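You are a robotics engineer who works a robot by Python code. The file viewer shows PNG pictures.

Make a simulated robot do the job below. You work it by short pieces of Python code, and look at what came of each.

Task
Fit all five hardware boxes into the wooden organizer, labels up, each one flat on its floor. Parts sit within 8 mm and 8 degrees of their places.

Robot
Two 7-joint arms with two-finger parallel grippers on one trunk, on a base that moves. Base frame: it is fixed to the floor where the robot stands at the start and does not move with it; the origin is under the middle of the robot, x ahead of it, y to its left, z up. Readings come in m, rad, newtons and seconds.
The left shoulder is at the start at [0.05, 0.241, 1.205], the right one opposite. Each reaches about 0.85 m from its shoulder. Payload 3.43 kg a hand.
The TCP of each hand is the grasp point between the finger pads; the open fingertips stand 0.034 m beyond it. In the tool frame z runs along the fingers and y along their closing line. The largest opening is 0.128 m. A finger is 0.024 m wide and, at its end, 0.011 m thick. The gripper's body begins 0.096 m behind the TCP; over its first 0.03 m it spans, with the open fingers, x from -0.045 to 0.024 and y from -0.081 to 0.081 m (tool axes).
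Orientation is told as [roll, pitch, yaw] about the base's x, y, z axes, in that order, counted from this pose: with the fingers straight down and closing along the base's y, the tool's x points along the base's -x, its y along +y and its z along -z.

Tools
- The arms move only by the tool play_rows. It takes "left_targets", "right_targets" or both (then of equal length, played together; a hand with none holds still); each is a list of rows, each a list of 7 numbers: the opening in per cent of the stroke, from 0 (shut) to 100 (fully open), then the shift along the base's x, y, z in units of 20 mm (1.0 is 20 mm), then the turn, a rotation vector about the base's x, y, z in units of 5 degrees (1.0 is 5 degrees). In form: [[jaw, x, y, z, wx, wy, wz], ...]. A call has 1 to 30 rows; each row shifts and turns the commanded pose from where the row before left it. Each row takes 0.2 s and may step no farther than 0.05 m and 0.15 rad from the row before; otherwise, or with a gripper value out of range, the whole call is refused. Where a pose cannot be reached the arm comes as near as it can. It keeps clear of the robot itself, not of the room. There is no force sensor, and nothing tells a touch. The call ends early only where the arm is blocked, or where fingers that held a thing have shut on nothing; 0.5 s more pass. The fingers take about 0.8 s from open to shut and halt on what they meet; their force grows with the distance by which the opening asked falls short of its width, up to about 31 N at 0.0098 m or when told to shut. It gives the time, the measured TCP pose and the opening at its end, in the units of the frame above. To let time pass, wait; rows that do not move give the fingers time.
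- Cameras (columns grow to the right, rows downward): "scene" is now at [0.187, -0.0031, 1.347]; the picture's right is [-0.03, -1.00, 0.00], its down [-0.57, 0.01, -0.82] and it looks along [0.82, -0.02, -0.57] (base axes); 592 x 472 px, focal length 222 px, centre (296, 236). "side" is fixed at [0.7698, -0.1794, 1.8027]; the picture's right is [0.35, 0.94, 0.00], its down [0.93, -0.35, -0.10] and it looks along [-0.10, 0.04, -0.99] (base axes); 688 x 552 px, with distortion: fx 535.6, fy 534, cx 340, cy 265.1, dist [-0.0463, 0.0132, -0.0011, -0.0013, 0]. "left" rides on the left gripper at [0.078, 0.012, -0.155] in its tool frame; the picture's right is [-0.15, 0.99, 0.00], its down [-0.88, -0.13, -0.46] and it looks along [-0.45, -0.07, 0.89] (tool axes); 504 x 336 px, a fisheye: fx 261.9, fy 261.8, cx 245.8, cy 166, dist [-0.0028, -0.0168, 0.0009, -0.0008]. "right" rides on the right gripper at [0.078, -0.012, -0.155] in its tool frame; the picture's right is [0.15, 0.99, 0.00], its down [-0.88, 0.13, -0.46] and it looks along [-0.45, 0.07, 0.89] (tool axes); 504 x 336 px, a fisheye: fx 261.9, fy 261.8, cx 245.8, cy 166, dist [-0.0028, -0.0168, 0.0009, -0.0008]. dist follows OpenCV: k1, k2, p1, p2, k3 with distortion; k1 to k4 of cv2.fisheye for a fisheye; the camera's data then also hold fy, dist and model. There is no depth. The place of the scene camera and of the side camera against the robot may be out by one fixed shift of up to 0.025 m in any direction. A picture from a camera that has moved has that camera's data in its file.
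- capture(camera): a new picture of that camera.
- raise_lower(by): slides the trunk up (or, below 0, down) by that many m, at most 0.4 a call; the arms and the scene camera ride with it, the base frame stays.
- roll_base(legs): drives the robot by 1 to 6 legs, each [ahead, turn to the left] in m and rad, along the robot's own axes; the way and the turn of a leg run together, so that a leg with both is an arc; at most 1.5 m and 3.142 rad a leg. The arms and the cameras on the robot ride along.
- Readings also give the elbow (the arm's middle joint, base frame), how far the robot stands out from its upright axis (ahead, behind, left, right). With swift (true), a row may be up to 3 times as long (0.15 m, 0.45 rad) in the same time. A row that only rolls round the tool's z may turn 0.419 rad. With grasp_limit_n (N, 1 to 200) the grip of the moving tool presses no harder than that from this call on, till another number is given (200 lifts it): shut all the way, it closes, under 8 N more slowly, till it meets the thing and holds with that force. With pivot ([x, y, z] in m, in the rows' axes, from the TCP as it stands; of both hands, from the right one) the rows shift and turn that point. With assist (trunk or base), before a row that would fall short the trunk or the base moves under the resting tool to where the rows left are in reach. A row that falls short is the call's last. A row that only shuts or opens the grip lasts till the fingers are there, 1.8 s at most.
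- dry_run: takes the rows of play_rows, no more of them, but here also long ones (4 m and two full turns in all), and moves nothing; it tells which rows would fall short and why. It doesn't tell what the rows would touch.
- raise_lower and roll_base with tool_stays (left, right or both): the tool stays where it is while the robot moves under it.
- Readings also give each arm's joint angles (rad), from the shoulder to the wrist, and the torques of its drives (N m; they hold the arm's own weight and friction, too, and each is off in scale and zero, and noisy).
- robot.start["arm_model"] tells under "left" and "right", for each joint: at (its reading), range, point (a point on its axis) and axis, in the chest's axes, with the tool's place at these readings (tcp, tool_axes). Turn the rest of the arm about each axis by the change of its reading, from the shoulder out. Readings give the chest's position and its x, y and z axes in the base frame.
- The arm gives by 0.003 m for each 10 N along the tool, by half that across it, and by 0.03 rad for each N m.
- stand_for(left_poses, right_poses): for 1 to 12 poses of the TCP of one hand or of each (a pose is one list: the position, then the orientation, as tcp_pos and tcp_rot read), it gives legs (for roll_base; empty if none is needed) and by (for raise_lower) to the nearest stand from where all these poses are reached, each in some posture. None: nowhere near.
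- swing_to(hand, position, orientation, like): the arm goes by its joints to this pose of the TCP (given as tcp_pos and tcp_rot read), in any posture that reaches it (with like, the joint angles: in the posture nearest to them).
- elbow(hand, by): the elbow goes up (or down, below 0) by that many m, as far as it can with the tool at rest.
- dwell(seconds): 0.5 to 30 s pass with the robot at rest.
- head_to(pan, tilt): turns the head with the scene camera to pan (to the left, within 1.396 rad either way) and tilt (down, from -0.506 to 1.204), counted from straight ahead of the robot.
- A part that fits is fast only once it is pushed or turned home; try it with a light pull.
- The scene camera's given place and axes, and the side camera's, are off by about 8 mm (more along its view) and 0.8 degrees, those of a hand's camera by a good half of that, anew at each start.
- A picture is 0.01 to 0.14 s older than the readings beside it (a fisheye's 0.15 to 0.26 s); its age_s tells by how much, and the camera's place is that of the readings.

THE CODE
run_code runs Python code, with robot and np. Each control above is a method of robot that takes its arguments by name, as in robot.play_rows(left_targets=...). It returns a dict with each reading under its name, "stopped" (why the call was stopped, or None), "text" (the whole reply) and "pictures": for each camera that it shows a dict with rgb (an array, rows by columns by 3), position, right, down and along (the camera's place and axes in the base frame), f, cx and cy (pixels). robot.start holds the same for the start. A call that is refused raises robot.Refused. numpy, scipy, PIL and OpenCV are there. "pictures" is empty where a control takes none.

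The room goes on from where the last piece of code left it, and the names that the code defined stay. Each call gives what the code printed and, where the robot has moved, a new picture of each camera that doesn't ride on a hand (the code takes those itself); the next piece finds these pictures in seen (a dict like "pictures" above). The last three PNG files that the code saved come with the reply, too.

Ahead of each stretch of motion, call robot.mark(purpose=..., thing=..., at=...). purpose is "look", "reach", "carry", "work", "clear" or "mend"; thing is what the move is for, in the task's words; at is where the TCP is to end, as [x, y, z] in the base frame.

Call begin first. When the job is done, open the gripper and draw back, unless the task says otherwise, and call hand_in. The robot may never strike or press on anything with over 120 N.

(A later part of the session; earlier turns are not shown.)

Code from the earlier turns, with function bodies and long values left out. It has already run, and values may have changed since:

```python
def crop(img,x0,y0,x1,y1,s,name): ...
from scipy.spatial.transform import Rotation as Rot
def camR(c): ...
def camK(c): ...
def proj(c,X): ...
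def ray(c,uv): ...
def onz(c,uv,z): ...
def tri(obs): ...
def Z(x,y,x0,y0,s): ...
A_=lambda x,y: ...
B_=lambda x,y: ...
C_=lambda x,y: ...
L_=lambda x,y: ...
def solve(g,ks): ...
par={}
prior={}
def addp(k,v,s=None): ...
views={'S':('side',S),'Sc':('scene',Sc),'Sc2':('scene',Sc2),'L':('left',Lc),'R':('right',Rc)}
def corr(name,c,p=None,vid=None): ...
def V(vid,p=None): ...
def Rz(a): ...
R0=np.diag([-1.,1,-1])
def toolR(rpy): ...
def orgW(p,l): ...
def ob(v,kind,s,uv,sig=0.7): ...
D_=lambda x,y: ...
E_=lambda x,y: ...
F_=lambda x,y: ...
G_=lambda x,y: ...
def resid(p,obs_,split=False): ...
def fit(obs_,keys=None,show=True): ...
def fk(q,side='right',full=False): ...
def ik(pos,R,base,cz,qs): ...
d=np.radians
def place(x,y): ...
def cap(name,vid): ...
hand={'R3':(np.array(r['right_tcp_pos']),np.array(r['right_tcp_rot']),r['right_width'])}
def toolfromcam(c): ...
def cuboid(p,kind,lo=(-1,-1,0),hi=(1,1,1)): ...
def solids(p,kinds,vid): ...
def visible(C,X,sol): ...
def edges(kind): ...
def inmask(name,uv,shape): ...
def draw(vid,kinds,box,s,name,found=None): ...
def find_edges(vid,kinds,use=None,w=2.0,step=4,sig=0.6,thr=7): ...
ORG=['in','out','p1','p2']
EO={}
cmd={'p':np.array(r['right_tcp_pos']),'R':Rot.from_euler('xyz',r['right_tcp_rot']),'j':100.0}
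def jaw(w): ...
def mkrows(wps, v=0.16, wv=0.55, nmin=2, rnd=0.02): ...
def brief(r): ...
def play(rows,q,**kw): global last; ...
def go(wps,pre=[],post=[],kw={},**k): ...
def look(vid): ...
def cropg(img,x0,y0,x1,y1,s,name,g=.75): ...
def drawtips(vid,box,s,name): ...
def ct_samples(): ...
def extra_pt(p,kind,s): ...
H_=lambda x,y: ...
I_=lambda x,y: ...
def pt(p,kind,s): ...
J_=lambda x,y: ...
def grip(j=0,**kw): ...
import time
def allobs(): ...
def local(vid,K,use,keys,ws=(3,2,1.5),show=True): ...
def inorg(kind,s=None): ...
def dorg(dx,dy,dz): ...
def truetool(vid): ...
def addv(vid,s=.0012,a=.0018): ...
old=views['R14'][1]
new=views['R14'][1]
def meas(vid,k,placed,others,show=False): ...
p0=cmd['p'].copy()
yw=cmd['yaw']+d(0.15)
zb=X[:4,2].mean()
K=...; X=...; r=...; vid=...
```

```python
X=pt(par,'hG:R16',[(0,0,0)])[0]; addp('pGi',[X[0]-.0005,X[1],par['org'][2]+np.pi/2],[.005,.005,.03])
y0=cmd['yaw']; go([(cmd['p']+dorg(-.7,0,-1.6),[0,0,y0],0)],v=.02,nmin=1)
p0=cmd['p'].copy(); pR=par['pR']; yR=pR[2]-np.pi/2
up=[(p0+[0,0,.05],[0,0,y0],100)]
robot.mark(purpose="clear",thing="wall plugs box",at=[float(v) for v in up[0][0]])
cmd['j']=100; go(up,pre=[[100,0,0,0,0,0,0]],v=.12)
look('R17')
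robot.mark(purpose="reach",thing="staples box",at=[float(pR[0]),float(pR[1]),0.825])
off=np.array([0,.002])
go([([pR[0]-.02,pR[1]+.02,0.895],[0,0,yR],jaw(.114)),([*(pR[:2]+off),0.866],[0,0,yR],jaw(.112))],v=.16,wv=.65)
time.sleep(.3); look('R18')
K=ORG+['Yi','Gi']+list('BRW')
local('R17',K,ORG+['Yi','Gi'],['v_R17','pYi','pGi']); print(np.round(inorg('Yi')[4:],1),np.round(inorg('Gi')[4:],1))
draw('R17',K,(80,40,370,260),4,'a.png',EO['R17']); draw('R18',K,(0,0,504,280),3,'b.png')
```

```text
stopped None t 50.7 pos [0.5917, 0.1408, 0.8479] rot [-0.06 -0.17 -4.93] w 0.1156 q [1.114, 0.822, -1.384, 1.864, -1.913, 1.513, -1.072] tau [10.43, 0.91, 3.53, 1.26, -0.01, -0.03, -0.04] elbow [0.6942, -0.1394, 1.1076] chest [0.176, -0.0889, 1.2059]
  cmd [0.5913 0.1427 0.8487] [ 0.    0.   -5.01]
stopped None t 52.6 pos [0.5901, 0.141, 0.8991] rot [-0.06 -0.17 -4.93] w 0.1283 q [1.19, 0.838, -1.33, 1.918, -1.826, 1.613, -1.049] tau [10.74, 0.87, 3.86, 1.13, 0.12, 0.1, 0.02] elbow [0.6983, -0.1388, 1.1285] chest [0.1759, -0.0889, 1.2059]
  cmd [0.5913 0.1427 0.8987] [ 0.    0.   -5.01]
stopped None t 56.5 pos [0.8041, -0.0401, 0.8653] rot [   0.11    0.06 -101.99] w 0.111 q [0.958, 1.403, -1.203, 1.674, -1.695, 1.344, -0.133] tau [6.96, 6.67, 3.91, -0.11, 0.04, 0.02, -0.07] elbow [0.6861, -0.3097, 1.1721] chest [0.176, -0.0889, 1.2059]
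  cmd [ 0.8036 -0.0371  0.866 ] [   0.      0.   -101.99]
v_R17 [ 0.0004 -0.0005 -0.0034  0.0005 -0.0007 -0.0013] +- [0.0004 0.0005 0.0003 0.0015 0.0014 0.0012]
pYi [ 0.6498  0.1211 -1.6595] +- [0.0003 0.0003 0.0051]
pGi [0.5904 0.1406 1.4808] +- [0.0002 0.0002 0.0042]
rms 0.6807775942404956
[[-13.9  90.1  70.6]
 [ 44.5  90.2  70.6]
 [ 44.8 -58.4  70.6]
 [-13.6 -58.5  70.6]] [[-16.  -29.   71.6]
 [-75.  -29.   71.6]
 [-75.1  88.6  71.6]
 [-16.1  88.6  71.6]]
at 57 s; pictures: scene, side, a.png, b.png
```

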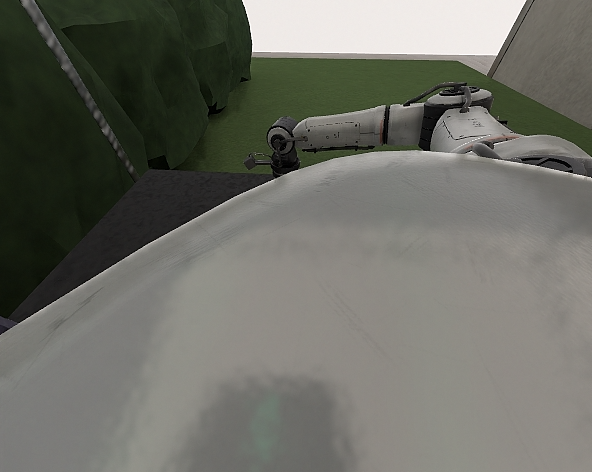

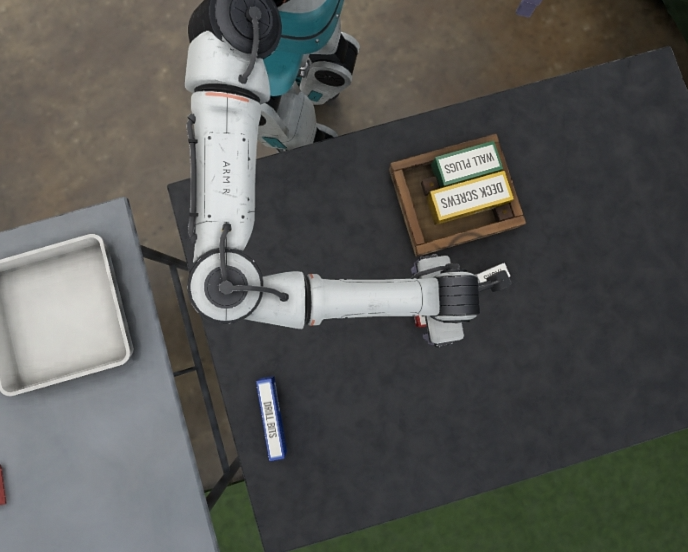

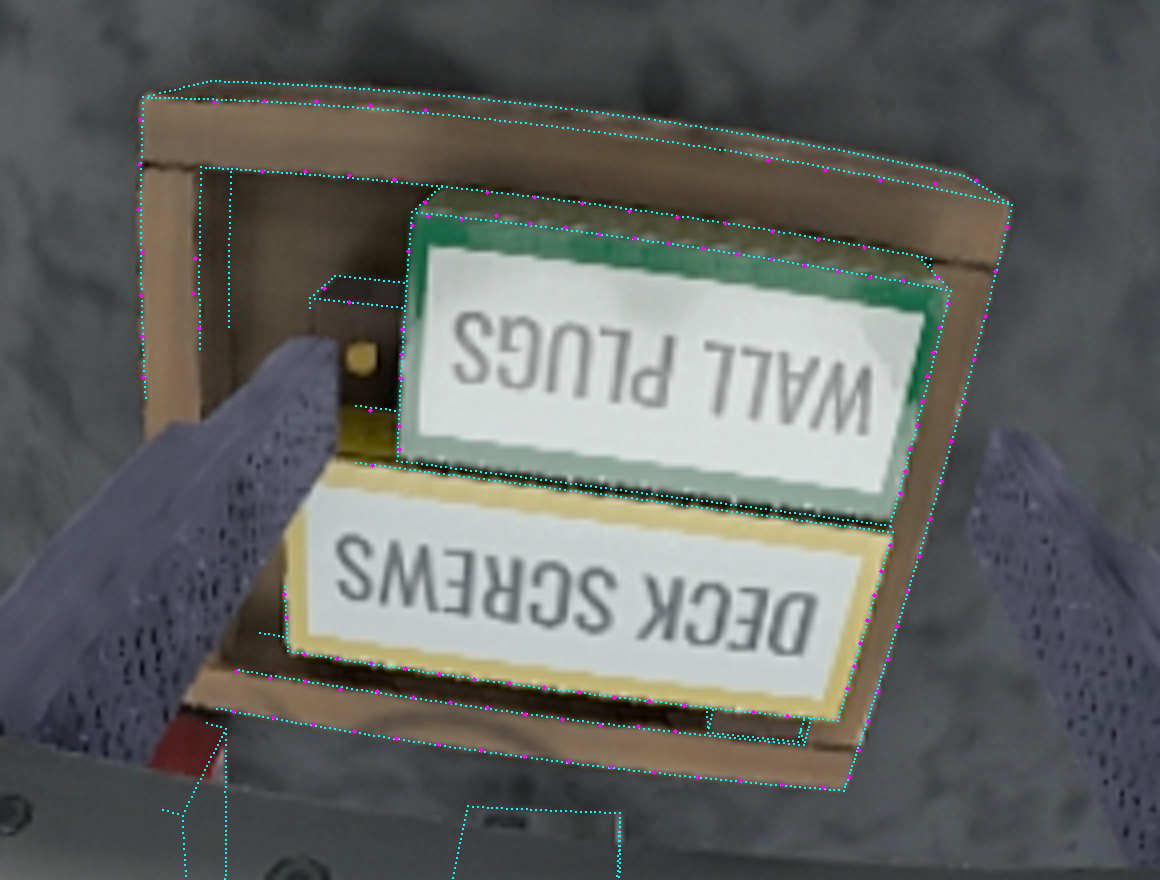

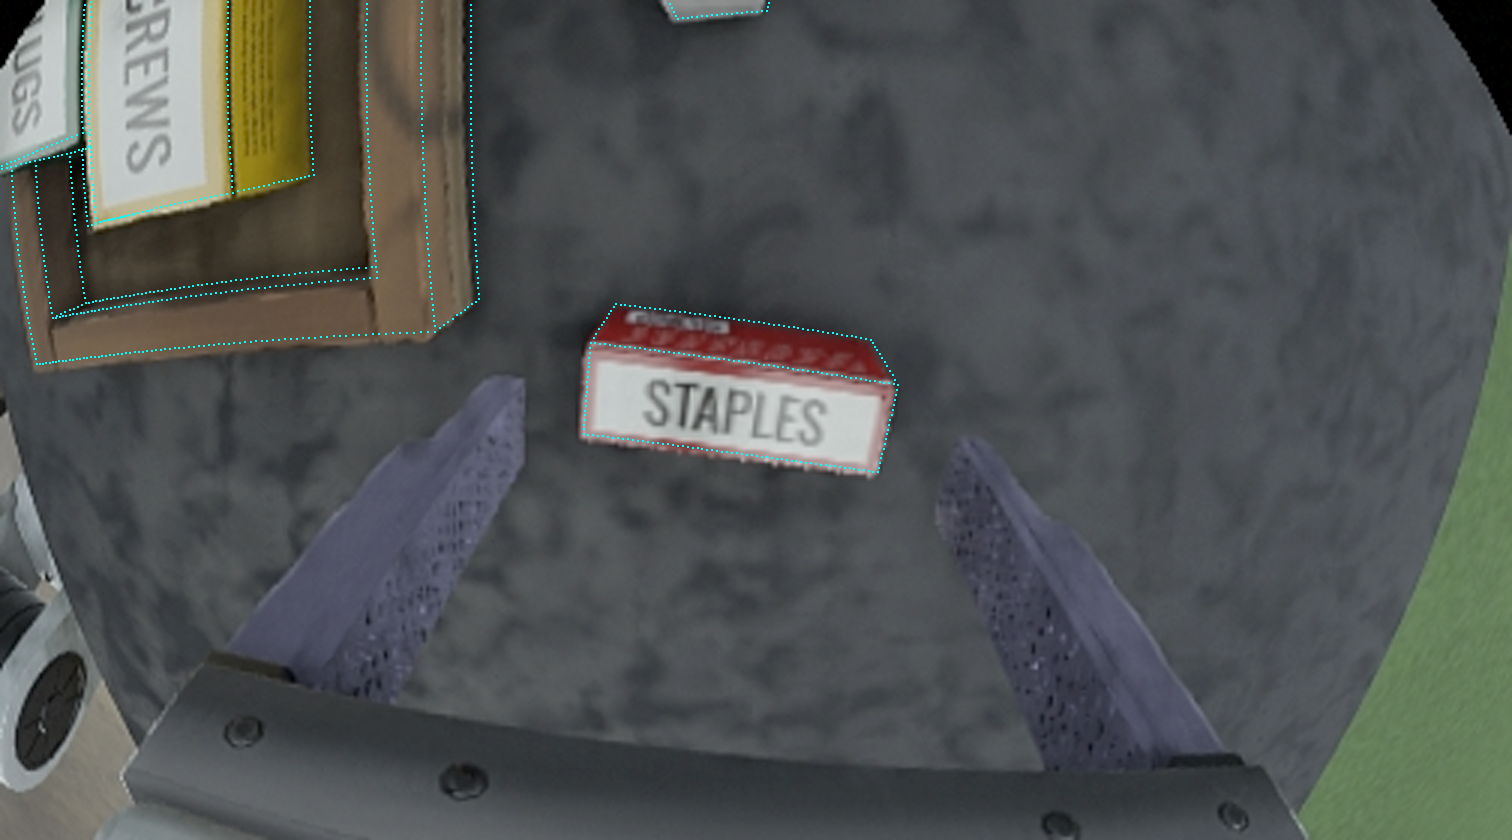

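```python
for v in ('R6','R8','R9','R10','R11','R13','R17'): prior['v_'+v][1][:]=[.0012,.0012,.003,.0018,.0018,.002]
def pickoff(vid,K,k,use):
    local(vid,K,use,['v_'+vid,'p'+k]); T,R=truetool(vid); yaw=Rot.from_matrix(R@R0).as_euler('xyz')[2]
    e=par['p'+k][:2]-T[:2]; dy=(par['p'+k][2]-yaw+np.pi/4)%(np.pi/2)-np.pi/4
    print('tool',T,'offset',e,np.degrees(dy)); return T,e,dy
T,e,dy=pickoff('R18',K,'R',ORG+['R','Yi'])
draw('R18',K,(0,0,340,200),4,'a.png',EO['R18'])
assert np.linalg.norm(e)<.004 and abs(dy)<d(1.5)
p0=cmd['p'].copy(); yw=cmd['yaw']+dy; dz=0.8245-T[2]
r=go([(p0+[*e,-.014],[0,0,yw],jaw(.112)),(p0+[*e,dz],[0,0,yw],jaw(.112))],v=0.06,rnd=.004)
if abs(r['right_tcp_pos'][2]-cmd['p'][2])<0.005: grip(0)
time.sleep(.3); look('R19'); addp('hR',[0,0,-.016,0,0,np.pi/2],[.003,.0004,.0015,.005,.005,.008])
K=ORG+['Yi','Gi']+list('BW')+['hR:R19']; draw('R19',K,(0,0,504,280),3,'b.png')
```

```text
v_R18 [ 0.001   0.0013 -0.0004  0.0025 -0.002  -0.0025] +- [0.0004 0.0004 0.0005 0.0016 0.0014 0.0014]
pR [ 0.8041 -0.0372 -0.2524] +- [0.0004 0.0003 0.0044]
rms 1.079213743785273
tool [ 0.8042 -0.0399  0.8649] offset [-0.0001  0.0027] -2.296721884427726
Traceback (most recent call last):
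  File "code35", line 9, in <module>
    assert np.linalg.norm(e)<.004 and abs(dy)<d(1.5)
           ^^^^^^^^^^^^^^^^^^^^^^^^^^^^^^^^^^^^^^^^^
AssertionError
at 57 s; pictures: a.png
```

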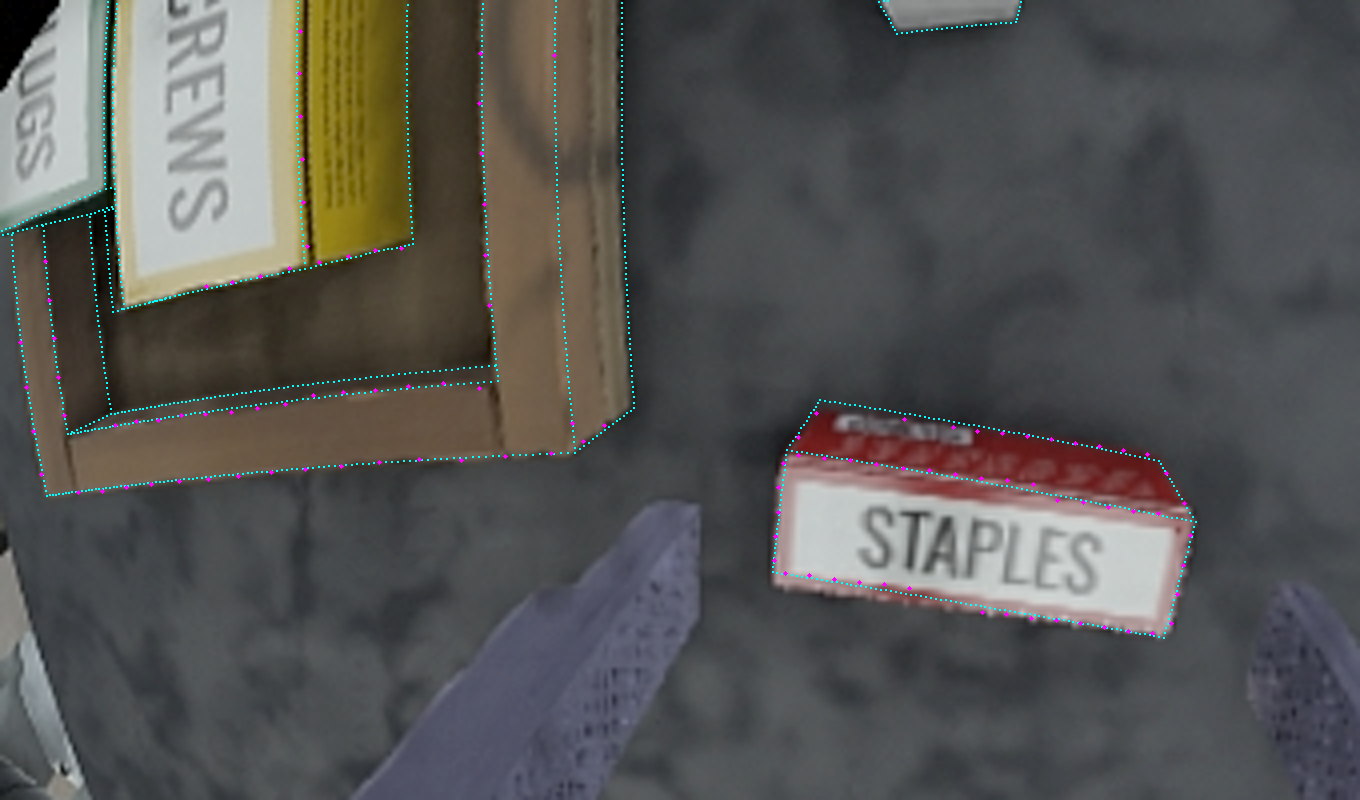

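```python
par['pR']=np.array([0.8036,-0.0391,-0.2092]); par['v_R18'][:]=0
par['dR']=np.array([.088,.0284,.048]); par['dB']=np.array([.1486,.0284,.048]); par['dW']=np.array([.0583,.0284,.048]); par['dG']=np.array([.118,.0585,.048])
local('R18',K,ORG+['Yi'],['v_R18'])
def pickoff(vid,K,k,use,ws=(1.2,1.0)):
    local(vid,K,use,['v_'+vid,'p'+k],ws=ws); T,R=truetool(vid); yaw=Rot.from_matrix(R@R0).as_euler('xyz')[2]
    e=par['p'+k][:2]-T[:2]; dy=(par['p'+k][2]-yaw+np.pi/4)%(np.pi/2)-np.pi/4
    print('tool',T,'offset',e,np.degrees(dy)); return T,e,dy
T,e,dy=pickoff('R18',K,'R',ORG+['R','Yi'])
draw('R18',K,(140,70,340,200),6,'a.png',EO['R18'])
assert np.linalg.norm(e)<.004 and abs(dy)<d(1.0)
p0=cmd['p'].copy(); yw=cmd['yaw']+dy; dz=0.8245-T[2]
r=go([(p0+[*e,-.014],[0,0,yw],jaw(.112)),(p0+[*e,dz],[0,0,yw],jaw(.112))],v=0.06,rnd=.004)
if abs(r['right_tcp_pos'][2]-cmd['p'][2])<0.005: grip(0)
time.sleep(.3); look('R19'); addp('hR',[0,0,-.016,0,0,np.pi/2],[.003,.0004,.0015,.005,.005,.008])
K=ORG+['Yi','Gi']+list('BW')+['hR:R19']; draw('R19',K,(0,0,504,280),3,'b.png')
```

```text
v_R18 [ 0.001   0.0014 -0.0004  0.002  -0.0022 -0.0025] +- [0.0004 0.0004 0.0006 0.0017 0.0015 0.0014]
rms 0.9356043681725817
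v_R18 [ 0.001   0.0015 -0.0004  0.0011 -0.002  -0.0026] +- [0.0004 0.0004 0.0004 0.0016 0.0013 0.0014]
pR [ 0.8037 -0.0389 -0.2074] +- [0.0004 0.0003 0.0042]
rms 0.8001646490680477
tool [ 0.8042 -0.0399  0.8649] offset [-0.0005  0.0009] 0.29164813992617217
stopped None t 57.9 pos [0.8032, -0.0379, 0.8242] rot [   0.11    0.   -101.53] w 0.111 q [0.895, 1.356, -1.236, 1.62, -1.728, 1.251, -0.143] tau [6.51, 7.37, 3.75, 0.39, 0.01, -0.07, 0.05] elbow [0.688, -0.3038, 1.1601] chest [0.1759, -0.089, 1.2059]
  cmd [ 0.8031 -0.0362  0.8256] [   0.     0.  -101.7]
stopped None t 59.3 pos [0.8032, -0.0378, 0.8241] rot [   0.      0.   -101.53] w 0.0878 q [0.895, 1.356, -1.236, 1.618, -1.728, 1.251, -0.145] tau [7.09, 6.94, 3.62, 0.11, 0.0, 0.03, 0.05] elbow [0.688, -0.3038, 1.1601] chest [0.1759, -0.0889, 1.2059]
  cmd [ 0.8031 -0.0362  0.8256] [   0.     0.  -101.7]
at 59 s; pictures: scene, side, a.png, b.png
```

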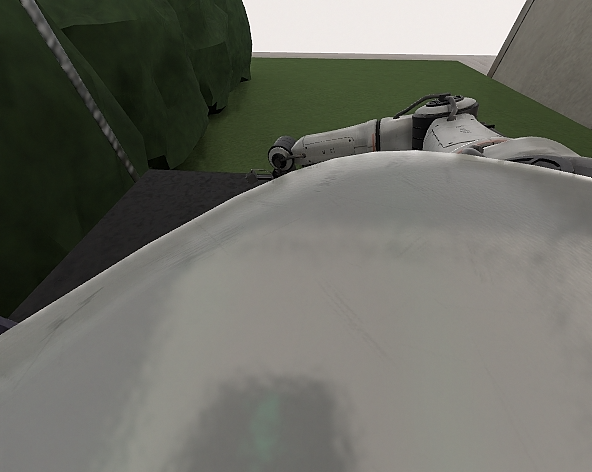

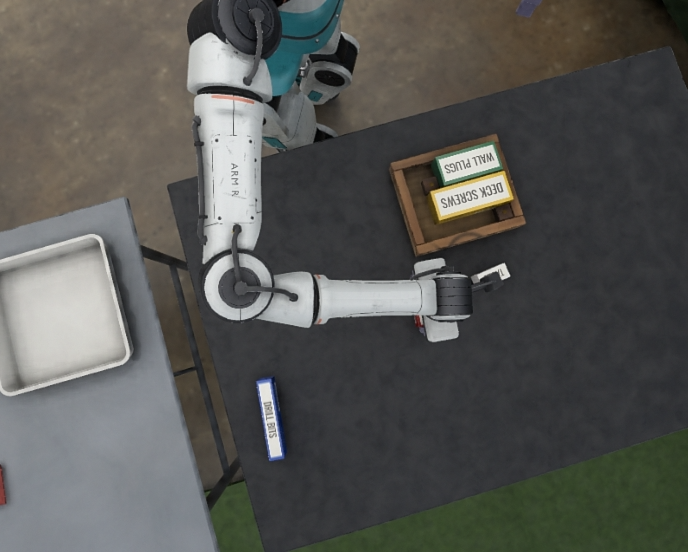

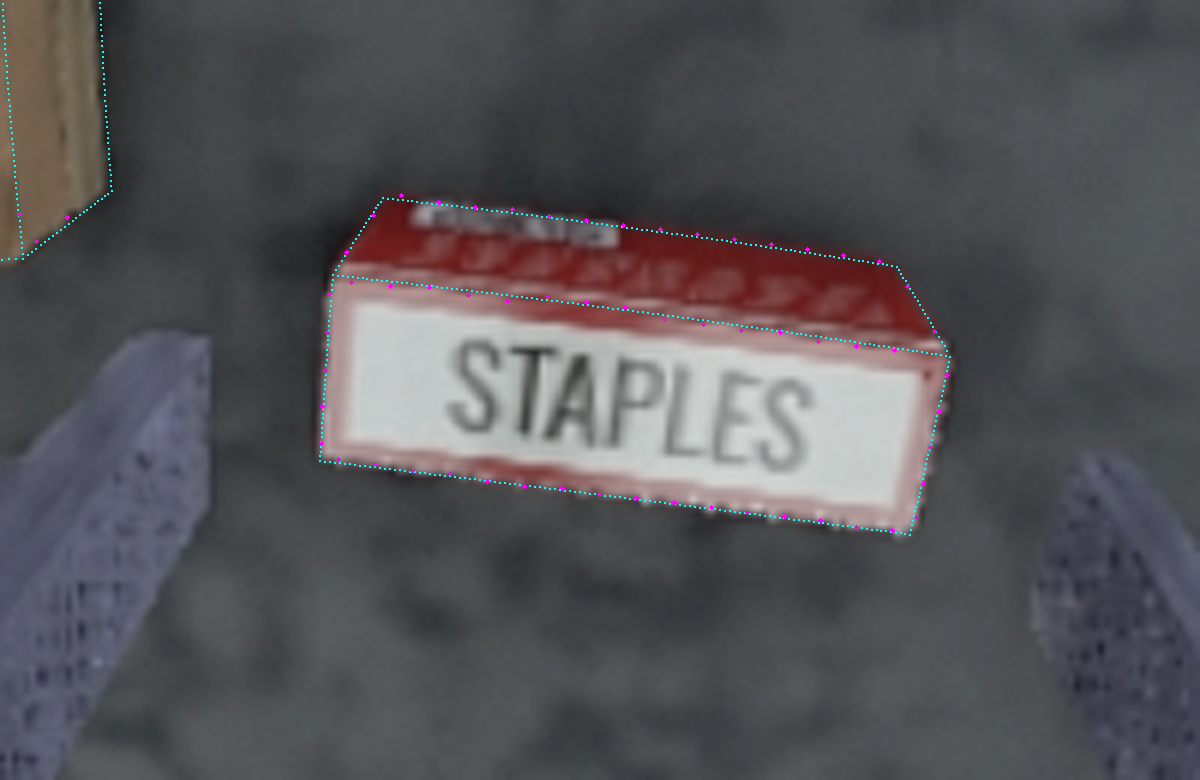

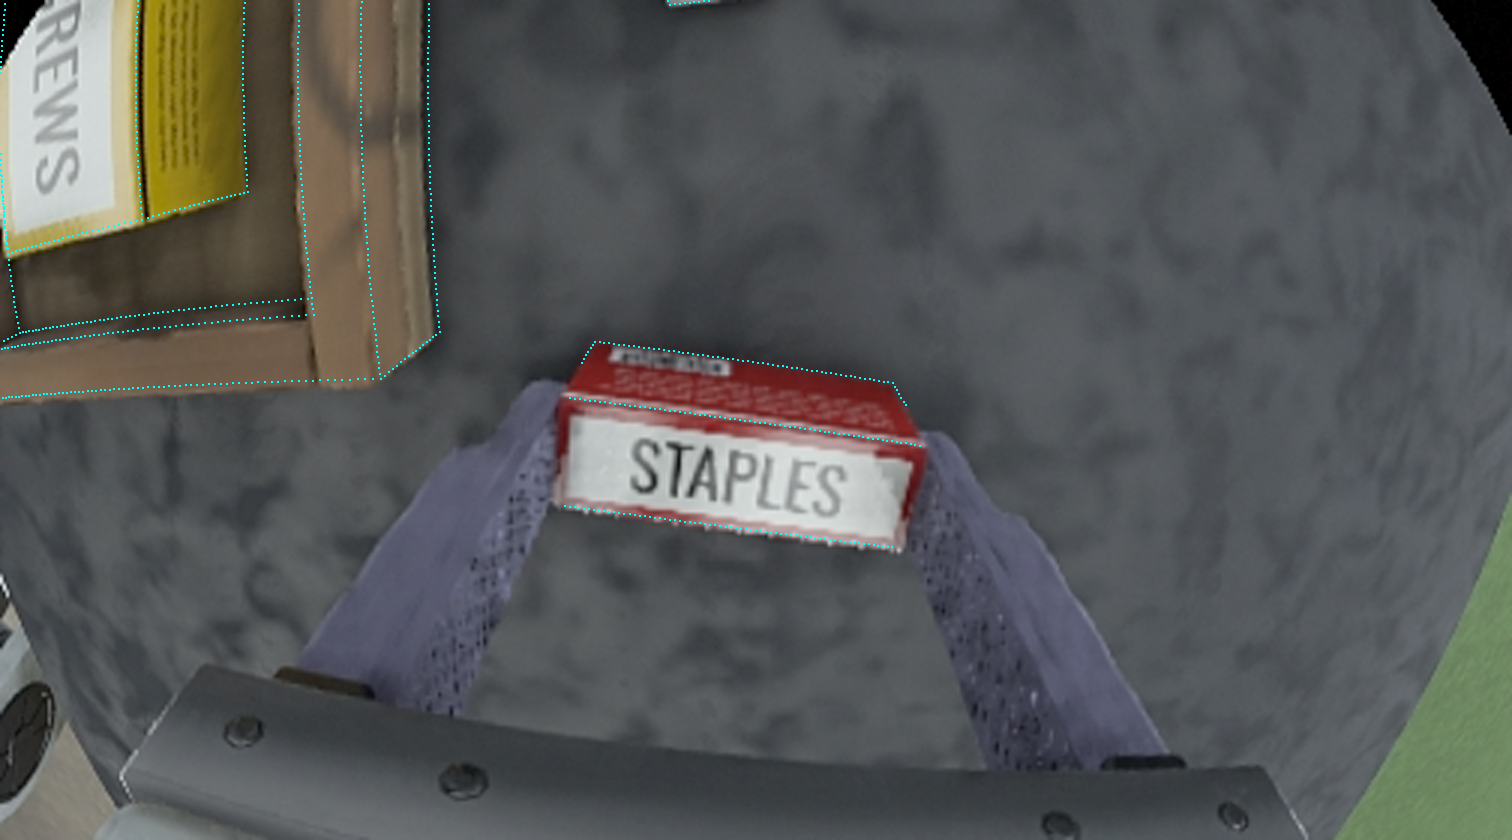

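```python
oy=par['org'][2]; off=np.array([-.0005,.002]); xy=place(0,-.0752)
robot.mark(purpose="carry",thing="staples box",at=[float(xy[0]),float(xy[1]),0.848])
p0=cmd['p'].copy(); y0=cmd['yaw']; yw=oy-np.pi/2
r=go([(p0+[0,0,.068],[0,0,y0],0),([*(place(.015,-.098)+off),0.89],[0,0,yw],0),([*(place(0,-.081)+off),0.879],[0,0,yw],0)],v=0.12,wv=.6,rnd=.012)
def meas(vid,k,placed,others,show=False):
    time.sleep(0.35); look(vid); h='h%s:%s'%(k,vid); K=ORG+placed+others+[h]
    local(vid,K,ORG+placed,['v_'+vid],ws=(3,2),show=False)
    local(vid,K,ORG+placed+[h],['v_'+vid,'h'+k],ws=(1.3,1.1),show=show)
    X=inorg(h); print(vid,'bottom',np.round(X[:4],1).tolist(),'mean',X[:4].mean(0),'top',X[4:].mean(0),'n',sum(len(o[2]) for o in EO[vid]),'rms',np.sqrt(np.mean(resid(par,EO[vid])**2)).round(2),'v',par['v_'+vid],'h',par['h'+k])
    e=X[3]-X[0]; print('   yaw err',(np.degrees(np.arctan2(e[1],e[0]))+45)%90-45)
    return X,K
X,K=meas('R20','R',['Yi','Gi'],list('BW'))
draw('R20',K,(110,0,400,200),5,'b.png',EO['R20'])
```

```text
stopped None t 62.3 pos [0.6235, 0.0254, 0.8784] rot [ -0.06   0.   -95.34] w 0.0878 q [1.026, 1.241, -1.285, 2.176, -1.843, 1.478, 0.408] tau [7.18, 4.49, 4.1, 1.37, 0.07, -0.08, -0.04] elbow [0.6957, -0.2652, 1.1487] chest [0.1762, -0.0895, 1.2043]
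  cmd [0.6252 0.0281 0.879 ] [  0.     0.   -95.19]
R20 bottom [[-41.9, -98.5, 56.4], [-41.7, -70.1, 56.2], [46.3, -70.8, 56.4], [46.1, -99.2, 56.6]] mean [  2.208  -84.6334  56.4158] top [  2.0934 -84.2514 104.4141] n 134 rms 0.6 v [ 0.002  -0.0022 -0.0003 -0.0016 -0.0008 -0.0018] h [-0.0008  0.     -0.0135  0.0016 -0.0072  1.5682]
   yaw err -0.45880496129650084
at 62 s; pictures: scene, side, b.png
```

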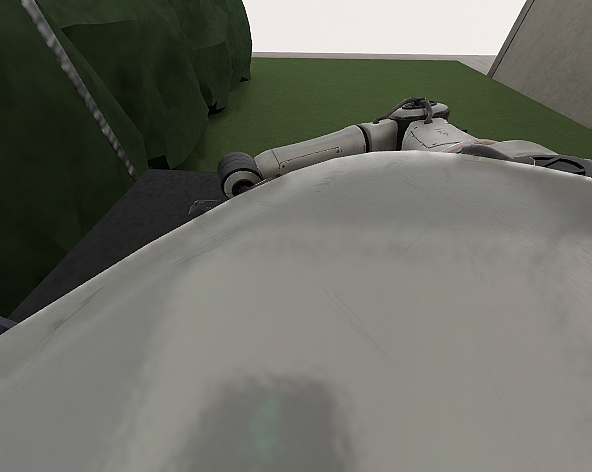

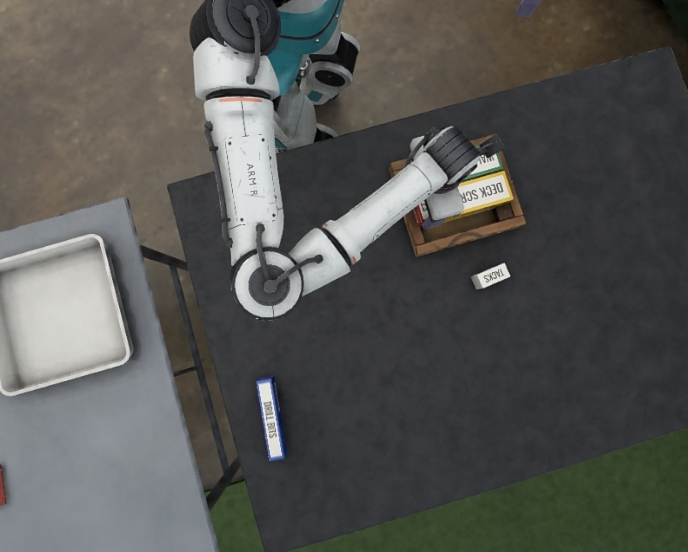

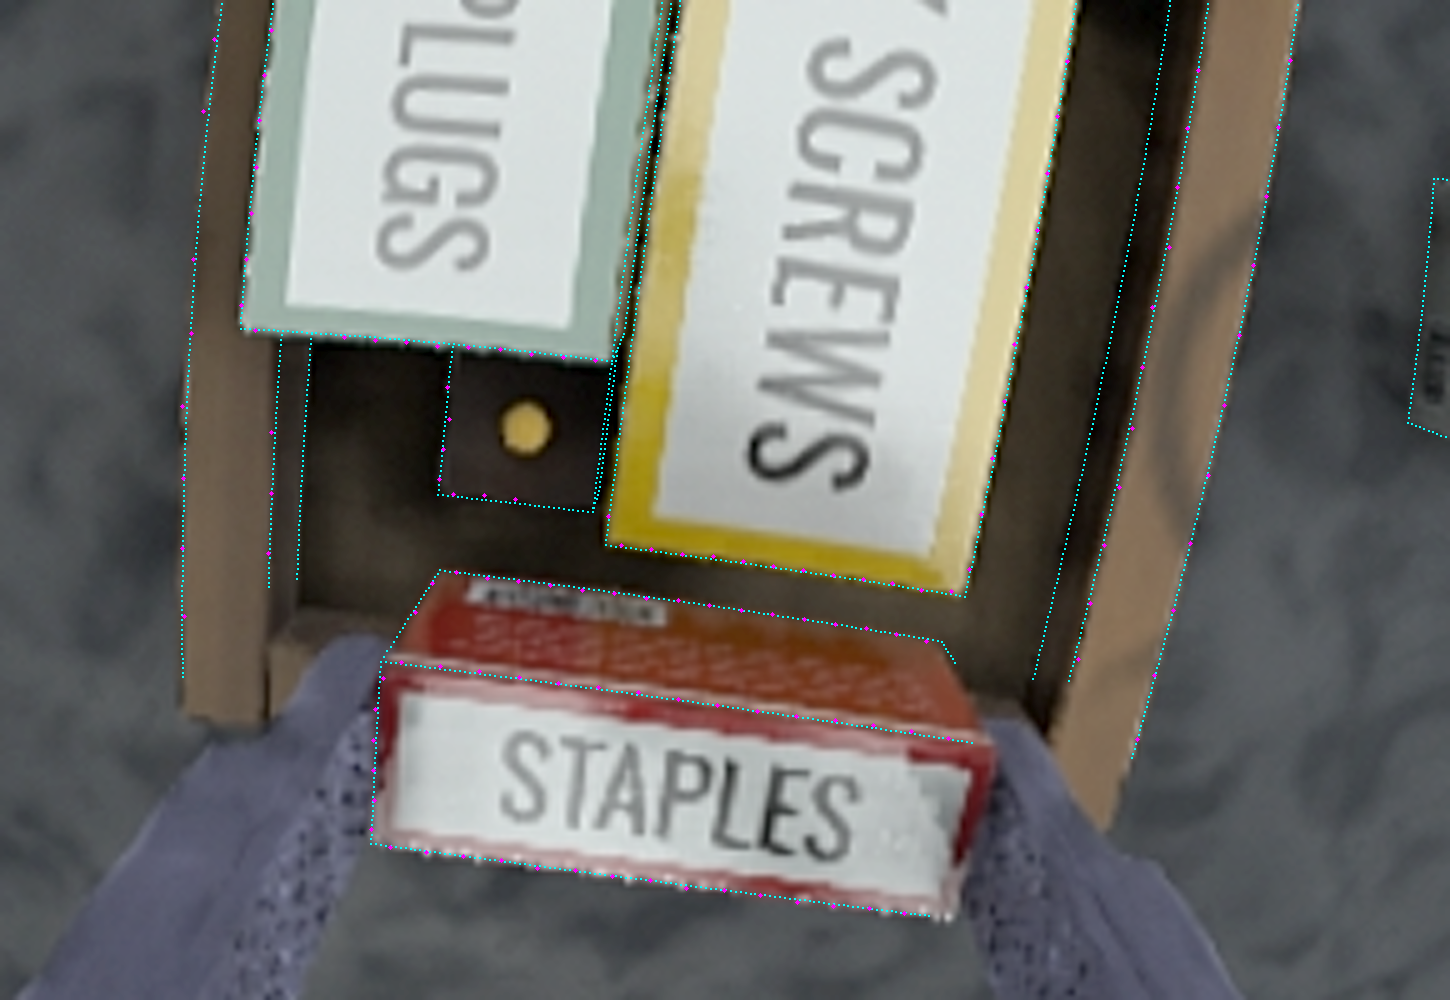

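```python
prior['hR'][0][2]=-.0155; prior['hR'][1][2]=.0004
p0=cmd['p'].copy(); yw=cmd['yaw']+d(.35)
r=go([(p0+dorg(-2.2,9.8,-6),[0,0,yw],0)],v=0.03)
X,K=meas('R21','R',['Yi','Gi'],list('BW'))
sv=hand.pop('R21'); draw('R21',K,(130,40,380,200),6,'b.png',EO['R21']); hand['R21']=sv
```

```text
stopped None t 63.4 pos [0.6245, 0.0348, 0.8734] rot [ -0.06  -0.11 -94.77] w 0.0878 q [1.025, 1.203, -1.29, 2.143, -1.857, 1.48, 0.401] tau [8.62, 3.38, 4.23, 0.83, 0.09, 0.02, -0.08] elbow [0.6995, -0.2529, 1.1441] chest [0.1762, -0.0895, 1.2043]
  cmd [0.6239 0.038  0.873 ] [  0.     0.   -94.84]
R21 bottom [[-45.8, -88.5, 49.3], [-45.8, -60.1, 49.2], [42.2, -60.0, 49.0], [42.2, -88.4, 49.2]] mean [ -1.7703 -74.214   49.1939] top [ -1.699  -73.942   97.1931] n 116 rms 0.7 v [ 0.0005  0.0005  0.0006  0.0004 -0.001  -0.0004] h [ 0.     -0.0001 -0.0151  0.0003 -0.0047  1.5674]
   yaw err 0.060604569624977955
at 63 s; pictures: scene, side, b.png
```

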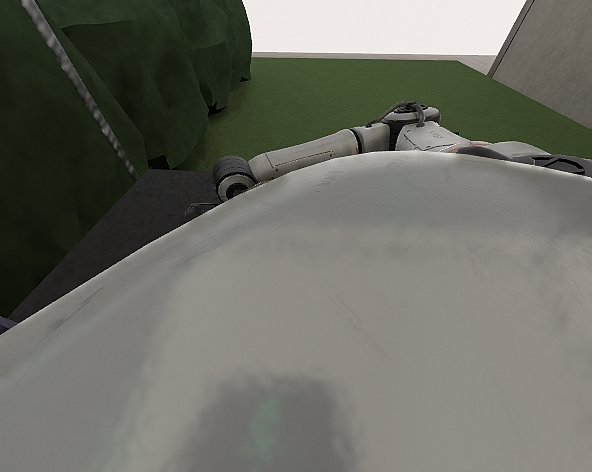

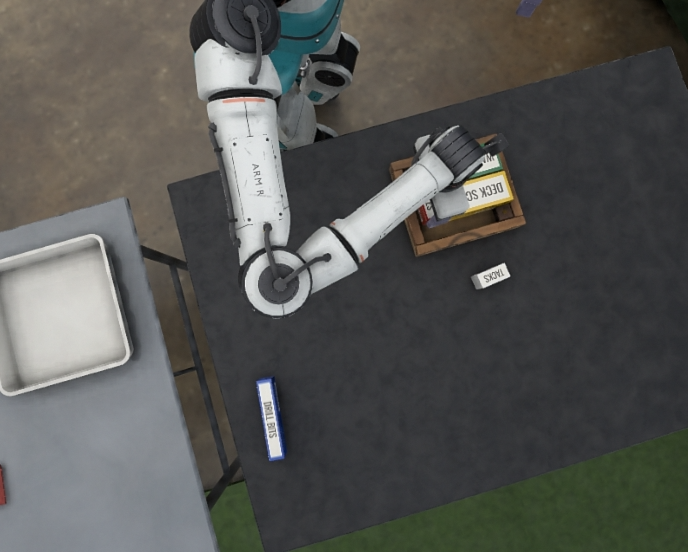

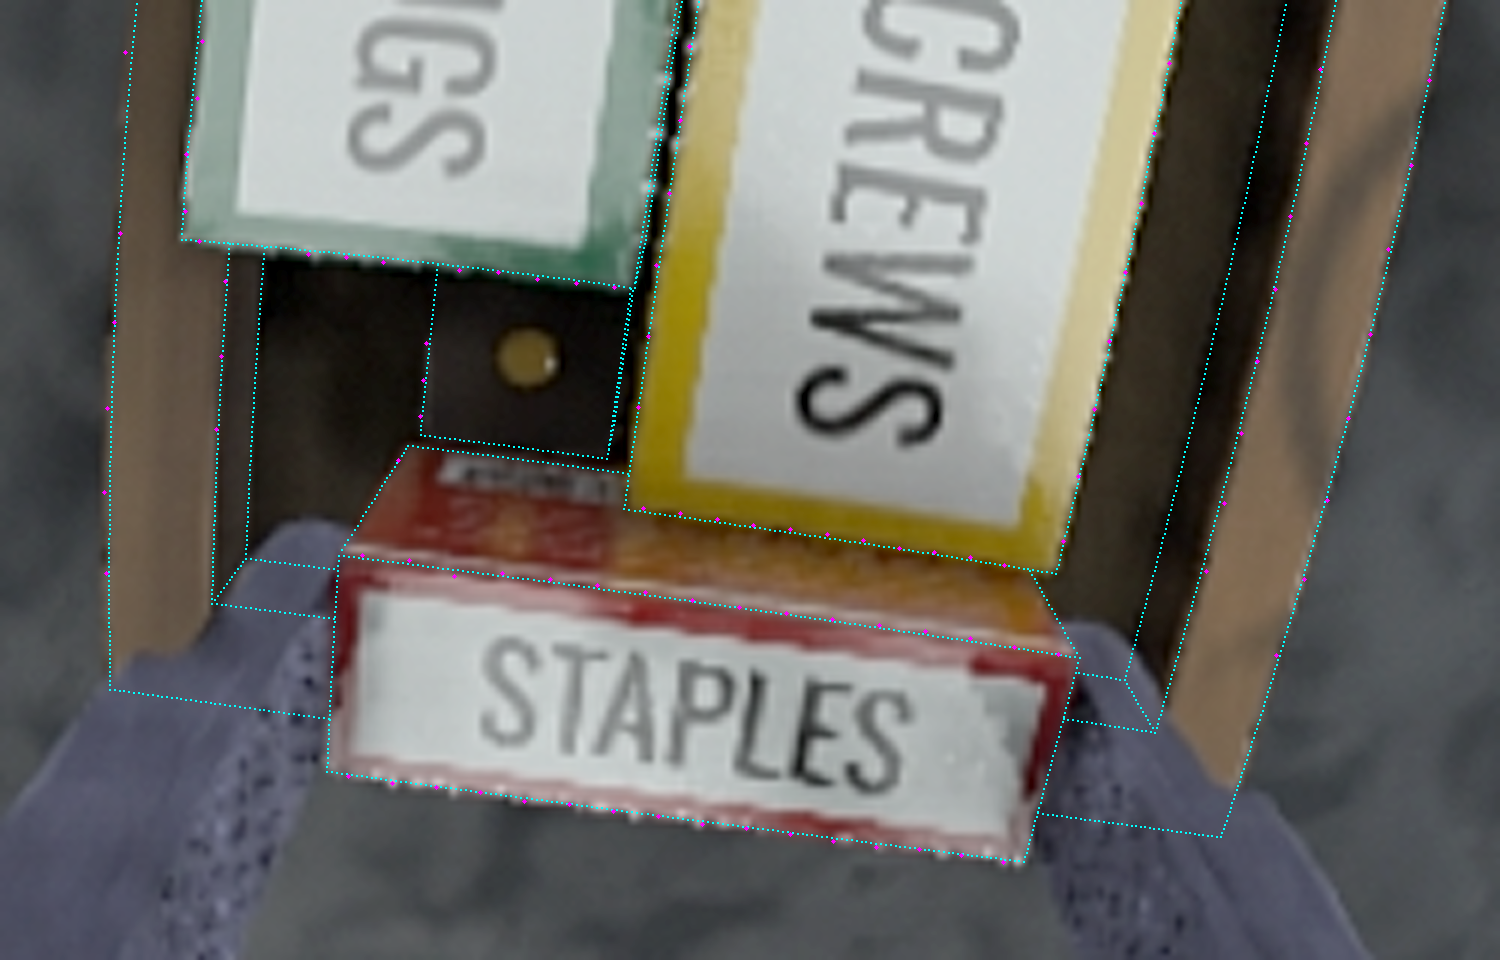

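```python
p0=cmd['p'].copy(); yw=cmd['yaw']
r=go([(p0+dorg(1.3,-.7,-1.5),[0,0,yw],0),(p0+dorg(1.3,-.7,-11),[0,0,yw],0)],v=0.02,rnd=.0005)
X,K=meas('R22','R',['Yi','Gi'],list('BW')); m=X[:4].mean(0); vid='R22'
if m[2]<41:
    r=go([(cmd['p']+dorg(np.clip(-m[0]*.7,-2,2),np.clip((-75.4-m[1])*.7,-1,1),22.8-m[2]),[0,0,yw],0)],v=0.03)
    X,K=meas('R23','R',['Yi','Gi'],list('BW')); vid='R23'
draw(vid,K,(110,20,400,210),5,'b.png',EO[vid])
```

```text
stopped None t 64.5 pos [0.6244, 0.0353, 0.8708] rot [ -0.17   0.29 -94.77] w 0.0878 q [1.016, 1.206, -1.29, 2.133, -1.861, 1.466, 0.391] tau [3.18, 2.0, 1.11, -0.83, -0.3, -0.87, -0.11] elbow [0.6992, -0.2558, 1.1419] chest [0.1761, -0.0903, 1.2053]
  cmd [0.6251 0.0372 0.862 ] [  0.     0.   -94.84]
R22 bottom [[-44.3, -86.8, 45.5], [-44.4, -58.4, 45.5], [43.6, -58.1, 45.3], [43.7, -86.5, 45.2]] mean [ -0.3172 -72.4633  45.3921] top [ -0.1831 -72.5776  93.3918] n 99 rms 0.7 v [ 0.0007  0.0006 -0.0007  0.0006 -0.0016  0.0001] h [ 0.0001 -0.     -0.0151  0.0001 -0.004   1.5694]
   yaw err 0.213004603856497
at 65 s; pictures: scene, side, b.png
```

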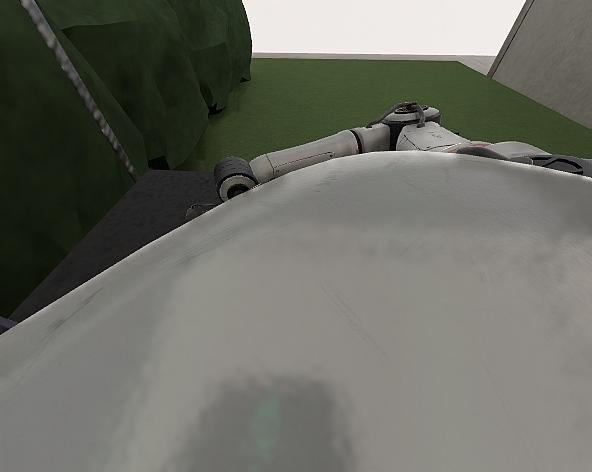

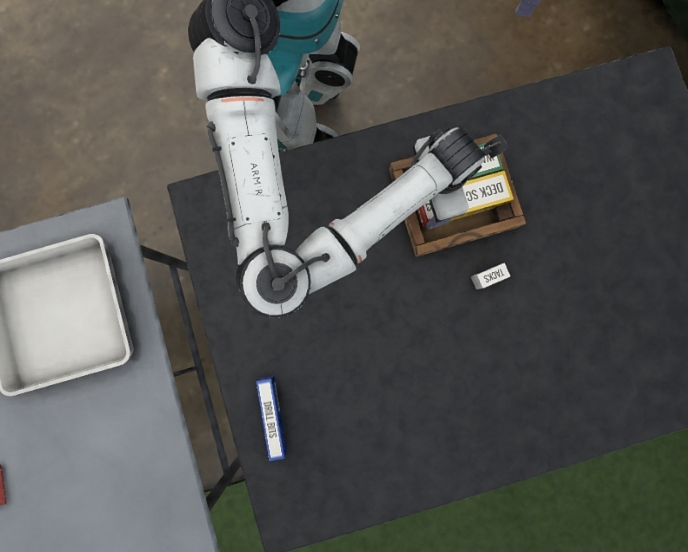

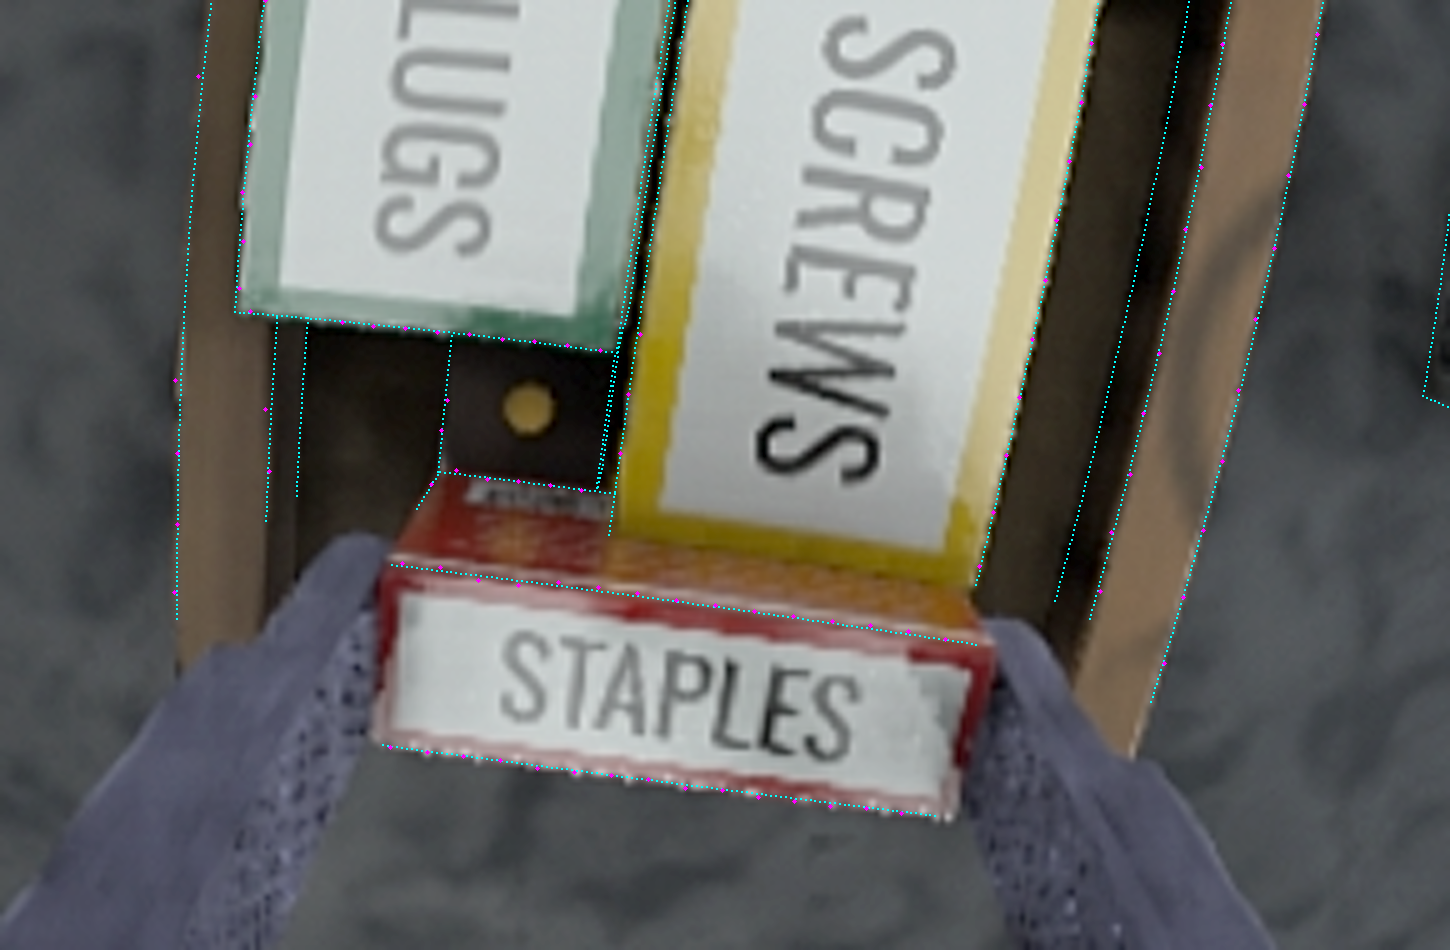

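```python
robot.mark(purpose="mend",thing="staples box",at=[float(xy[0]),float(xy[1]),0.848])
p0=cmd['p'].copy(); yw=cmd['yaw']
r=go([(p0+dorg(0,-.4,5),[0,0,yw],0),(p0+dorg(0,-1.8,5),[0,0,yw],0)],v=0.015,rnd=.0005)
X,K=meas('R23','R',['Yi','Gi'],list('BW')); m=X[:4].mean(0); vid='R23'
draw(vid,K,(110,20,400,210),5,'b.png',EO[vid])
```

```text
stopped None t 65.4 pos [0.6245, 0.0352, 0.8708] rot [ -0.17   0.29 -94.94] w 0.0878 q [1.016, 1.21, -1.288, 2.138, -1.859, 1.464, 0.393] tau [5.69, 3.48, 2.58, 0.61, -0.18, -0.17, -0.16] elbow [0.7006, -0.2586, 1.1425] chest [0.1743, -0.089, 1.2042]
  cmd [0.625  0.0354 0.867 ] [  0.     0.   -94.84]
R23 bottom [[-44.4, -86.8, 45.6], [-44.5, -58.4, 45.7], [43.5, -58.1, 45.3], [43.6, -86.5, 45.2]] mean [ -0.4644 -72.4663  45.4519] top [ -0.256  -72.6448  93.4511] n 110 rms 0.65 v [ 0.0006  0.0006 -0.0007  0.0003 -0.0013 -0.0006] h [ 0.0001 -0.0001 -0.0151  0.     -0.0032  1.5702]
   yaw err 0.19721221003779732
at 65 s; pictures: scene, side, b.png
```

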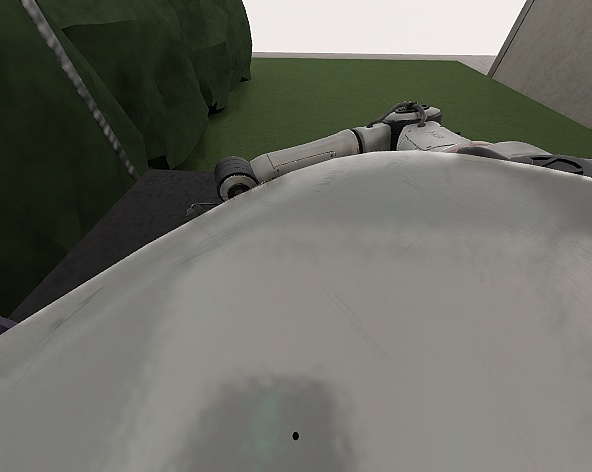

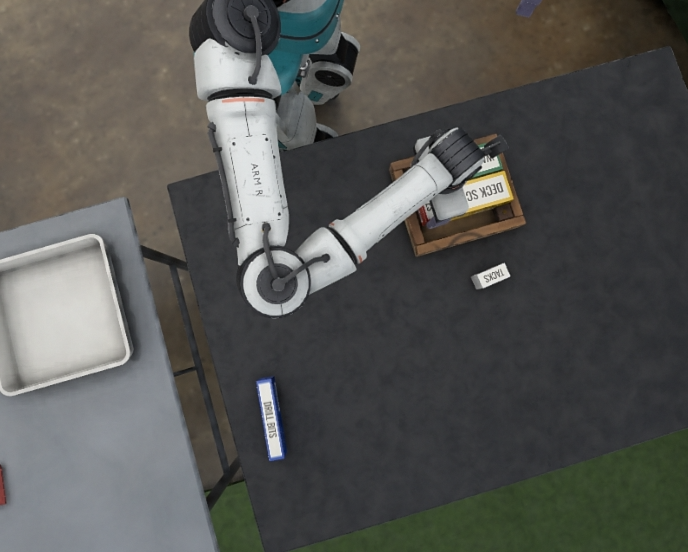

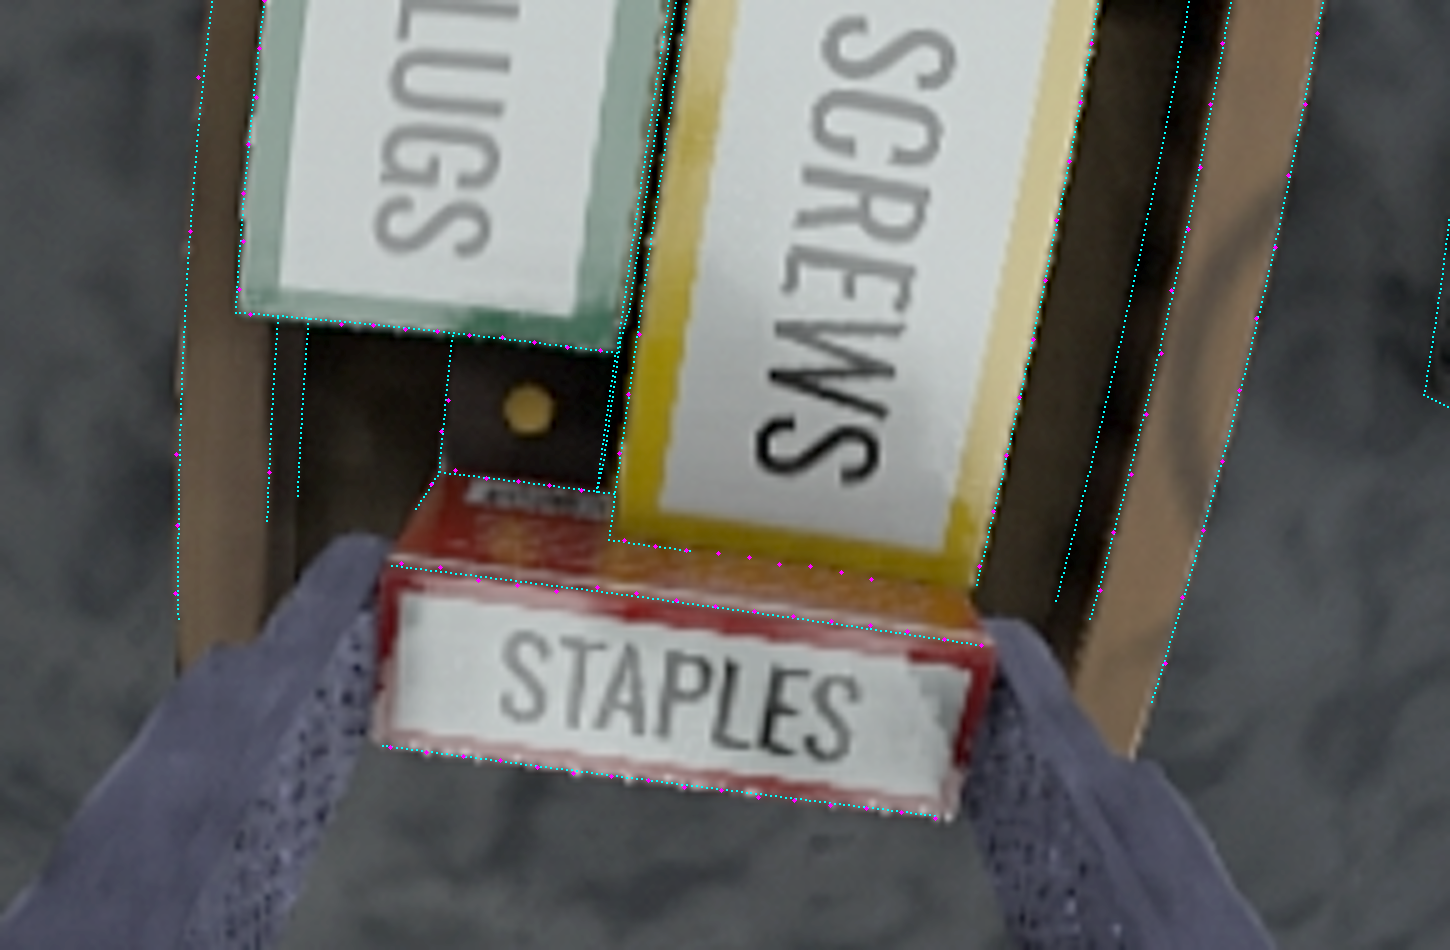

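```python
p0=cmd['p'].copy(); yw=cmd['yaw']
r=go([(p0+dorg(0,-.8,3),[0,0,yw],0)],v=0.015,rnd=.0005)
X,K=meas('R24','R',['Yi','Gi'],list('BW')); m=X[:4].mean(0); vid='R24'
draw(vid,K,(110,20,400,210),5,'b.png',EO[vid])
```

```text
stopped None t 66.2 pos [0.6247, 0.034, 0.8708] rot [ -0.11   0.4  -94.77] w 0.0878 q [1.014, 1.215, -1.288, 2.145, -1.861, 1.466, 0.396] tau [7.11, 3.55, 3.14, 0.8, 0.11, 0.25, -0.04] elbow [0.6975, -0.2576, 1.1413] chest [0.1747, -0.0889, 1.2042]
  cmd [0.6249 0.0346 0.87  ] [  0.     0.   -94.84]
R24 bottom [[-44.6, -87.6, 46.0], [-44.7, -59.2, 46.1], [43.3, -59.0, 46.1], [43.4, -87.4, 46.0]] mean [ -0.6696 -73.2744  46.0273] top [ -0.6509 -73.4192  94.0271] n 106 rms 0.81 v [ 0.0019  0.0008 -0.0009 -0.     -0.0017 -0.0024] h [ 0.0002 -0.     -0.0152  0.     -0.0034  1.5709]
   yaw err 0.1389710359403864
at 66 s; pictures: scene, side, b.png
```

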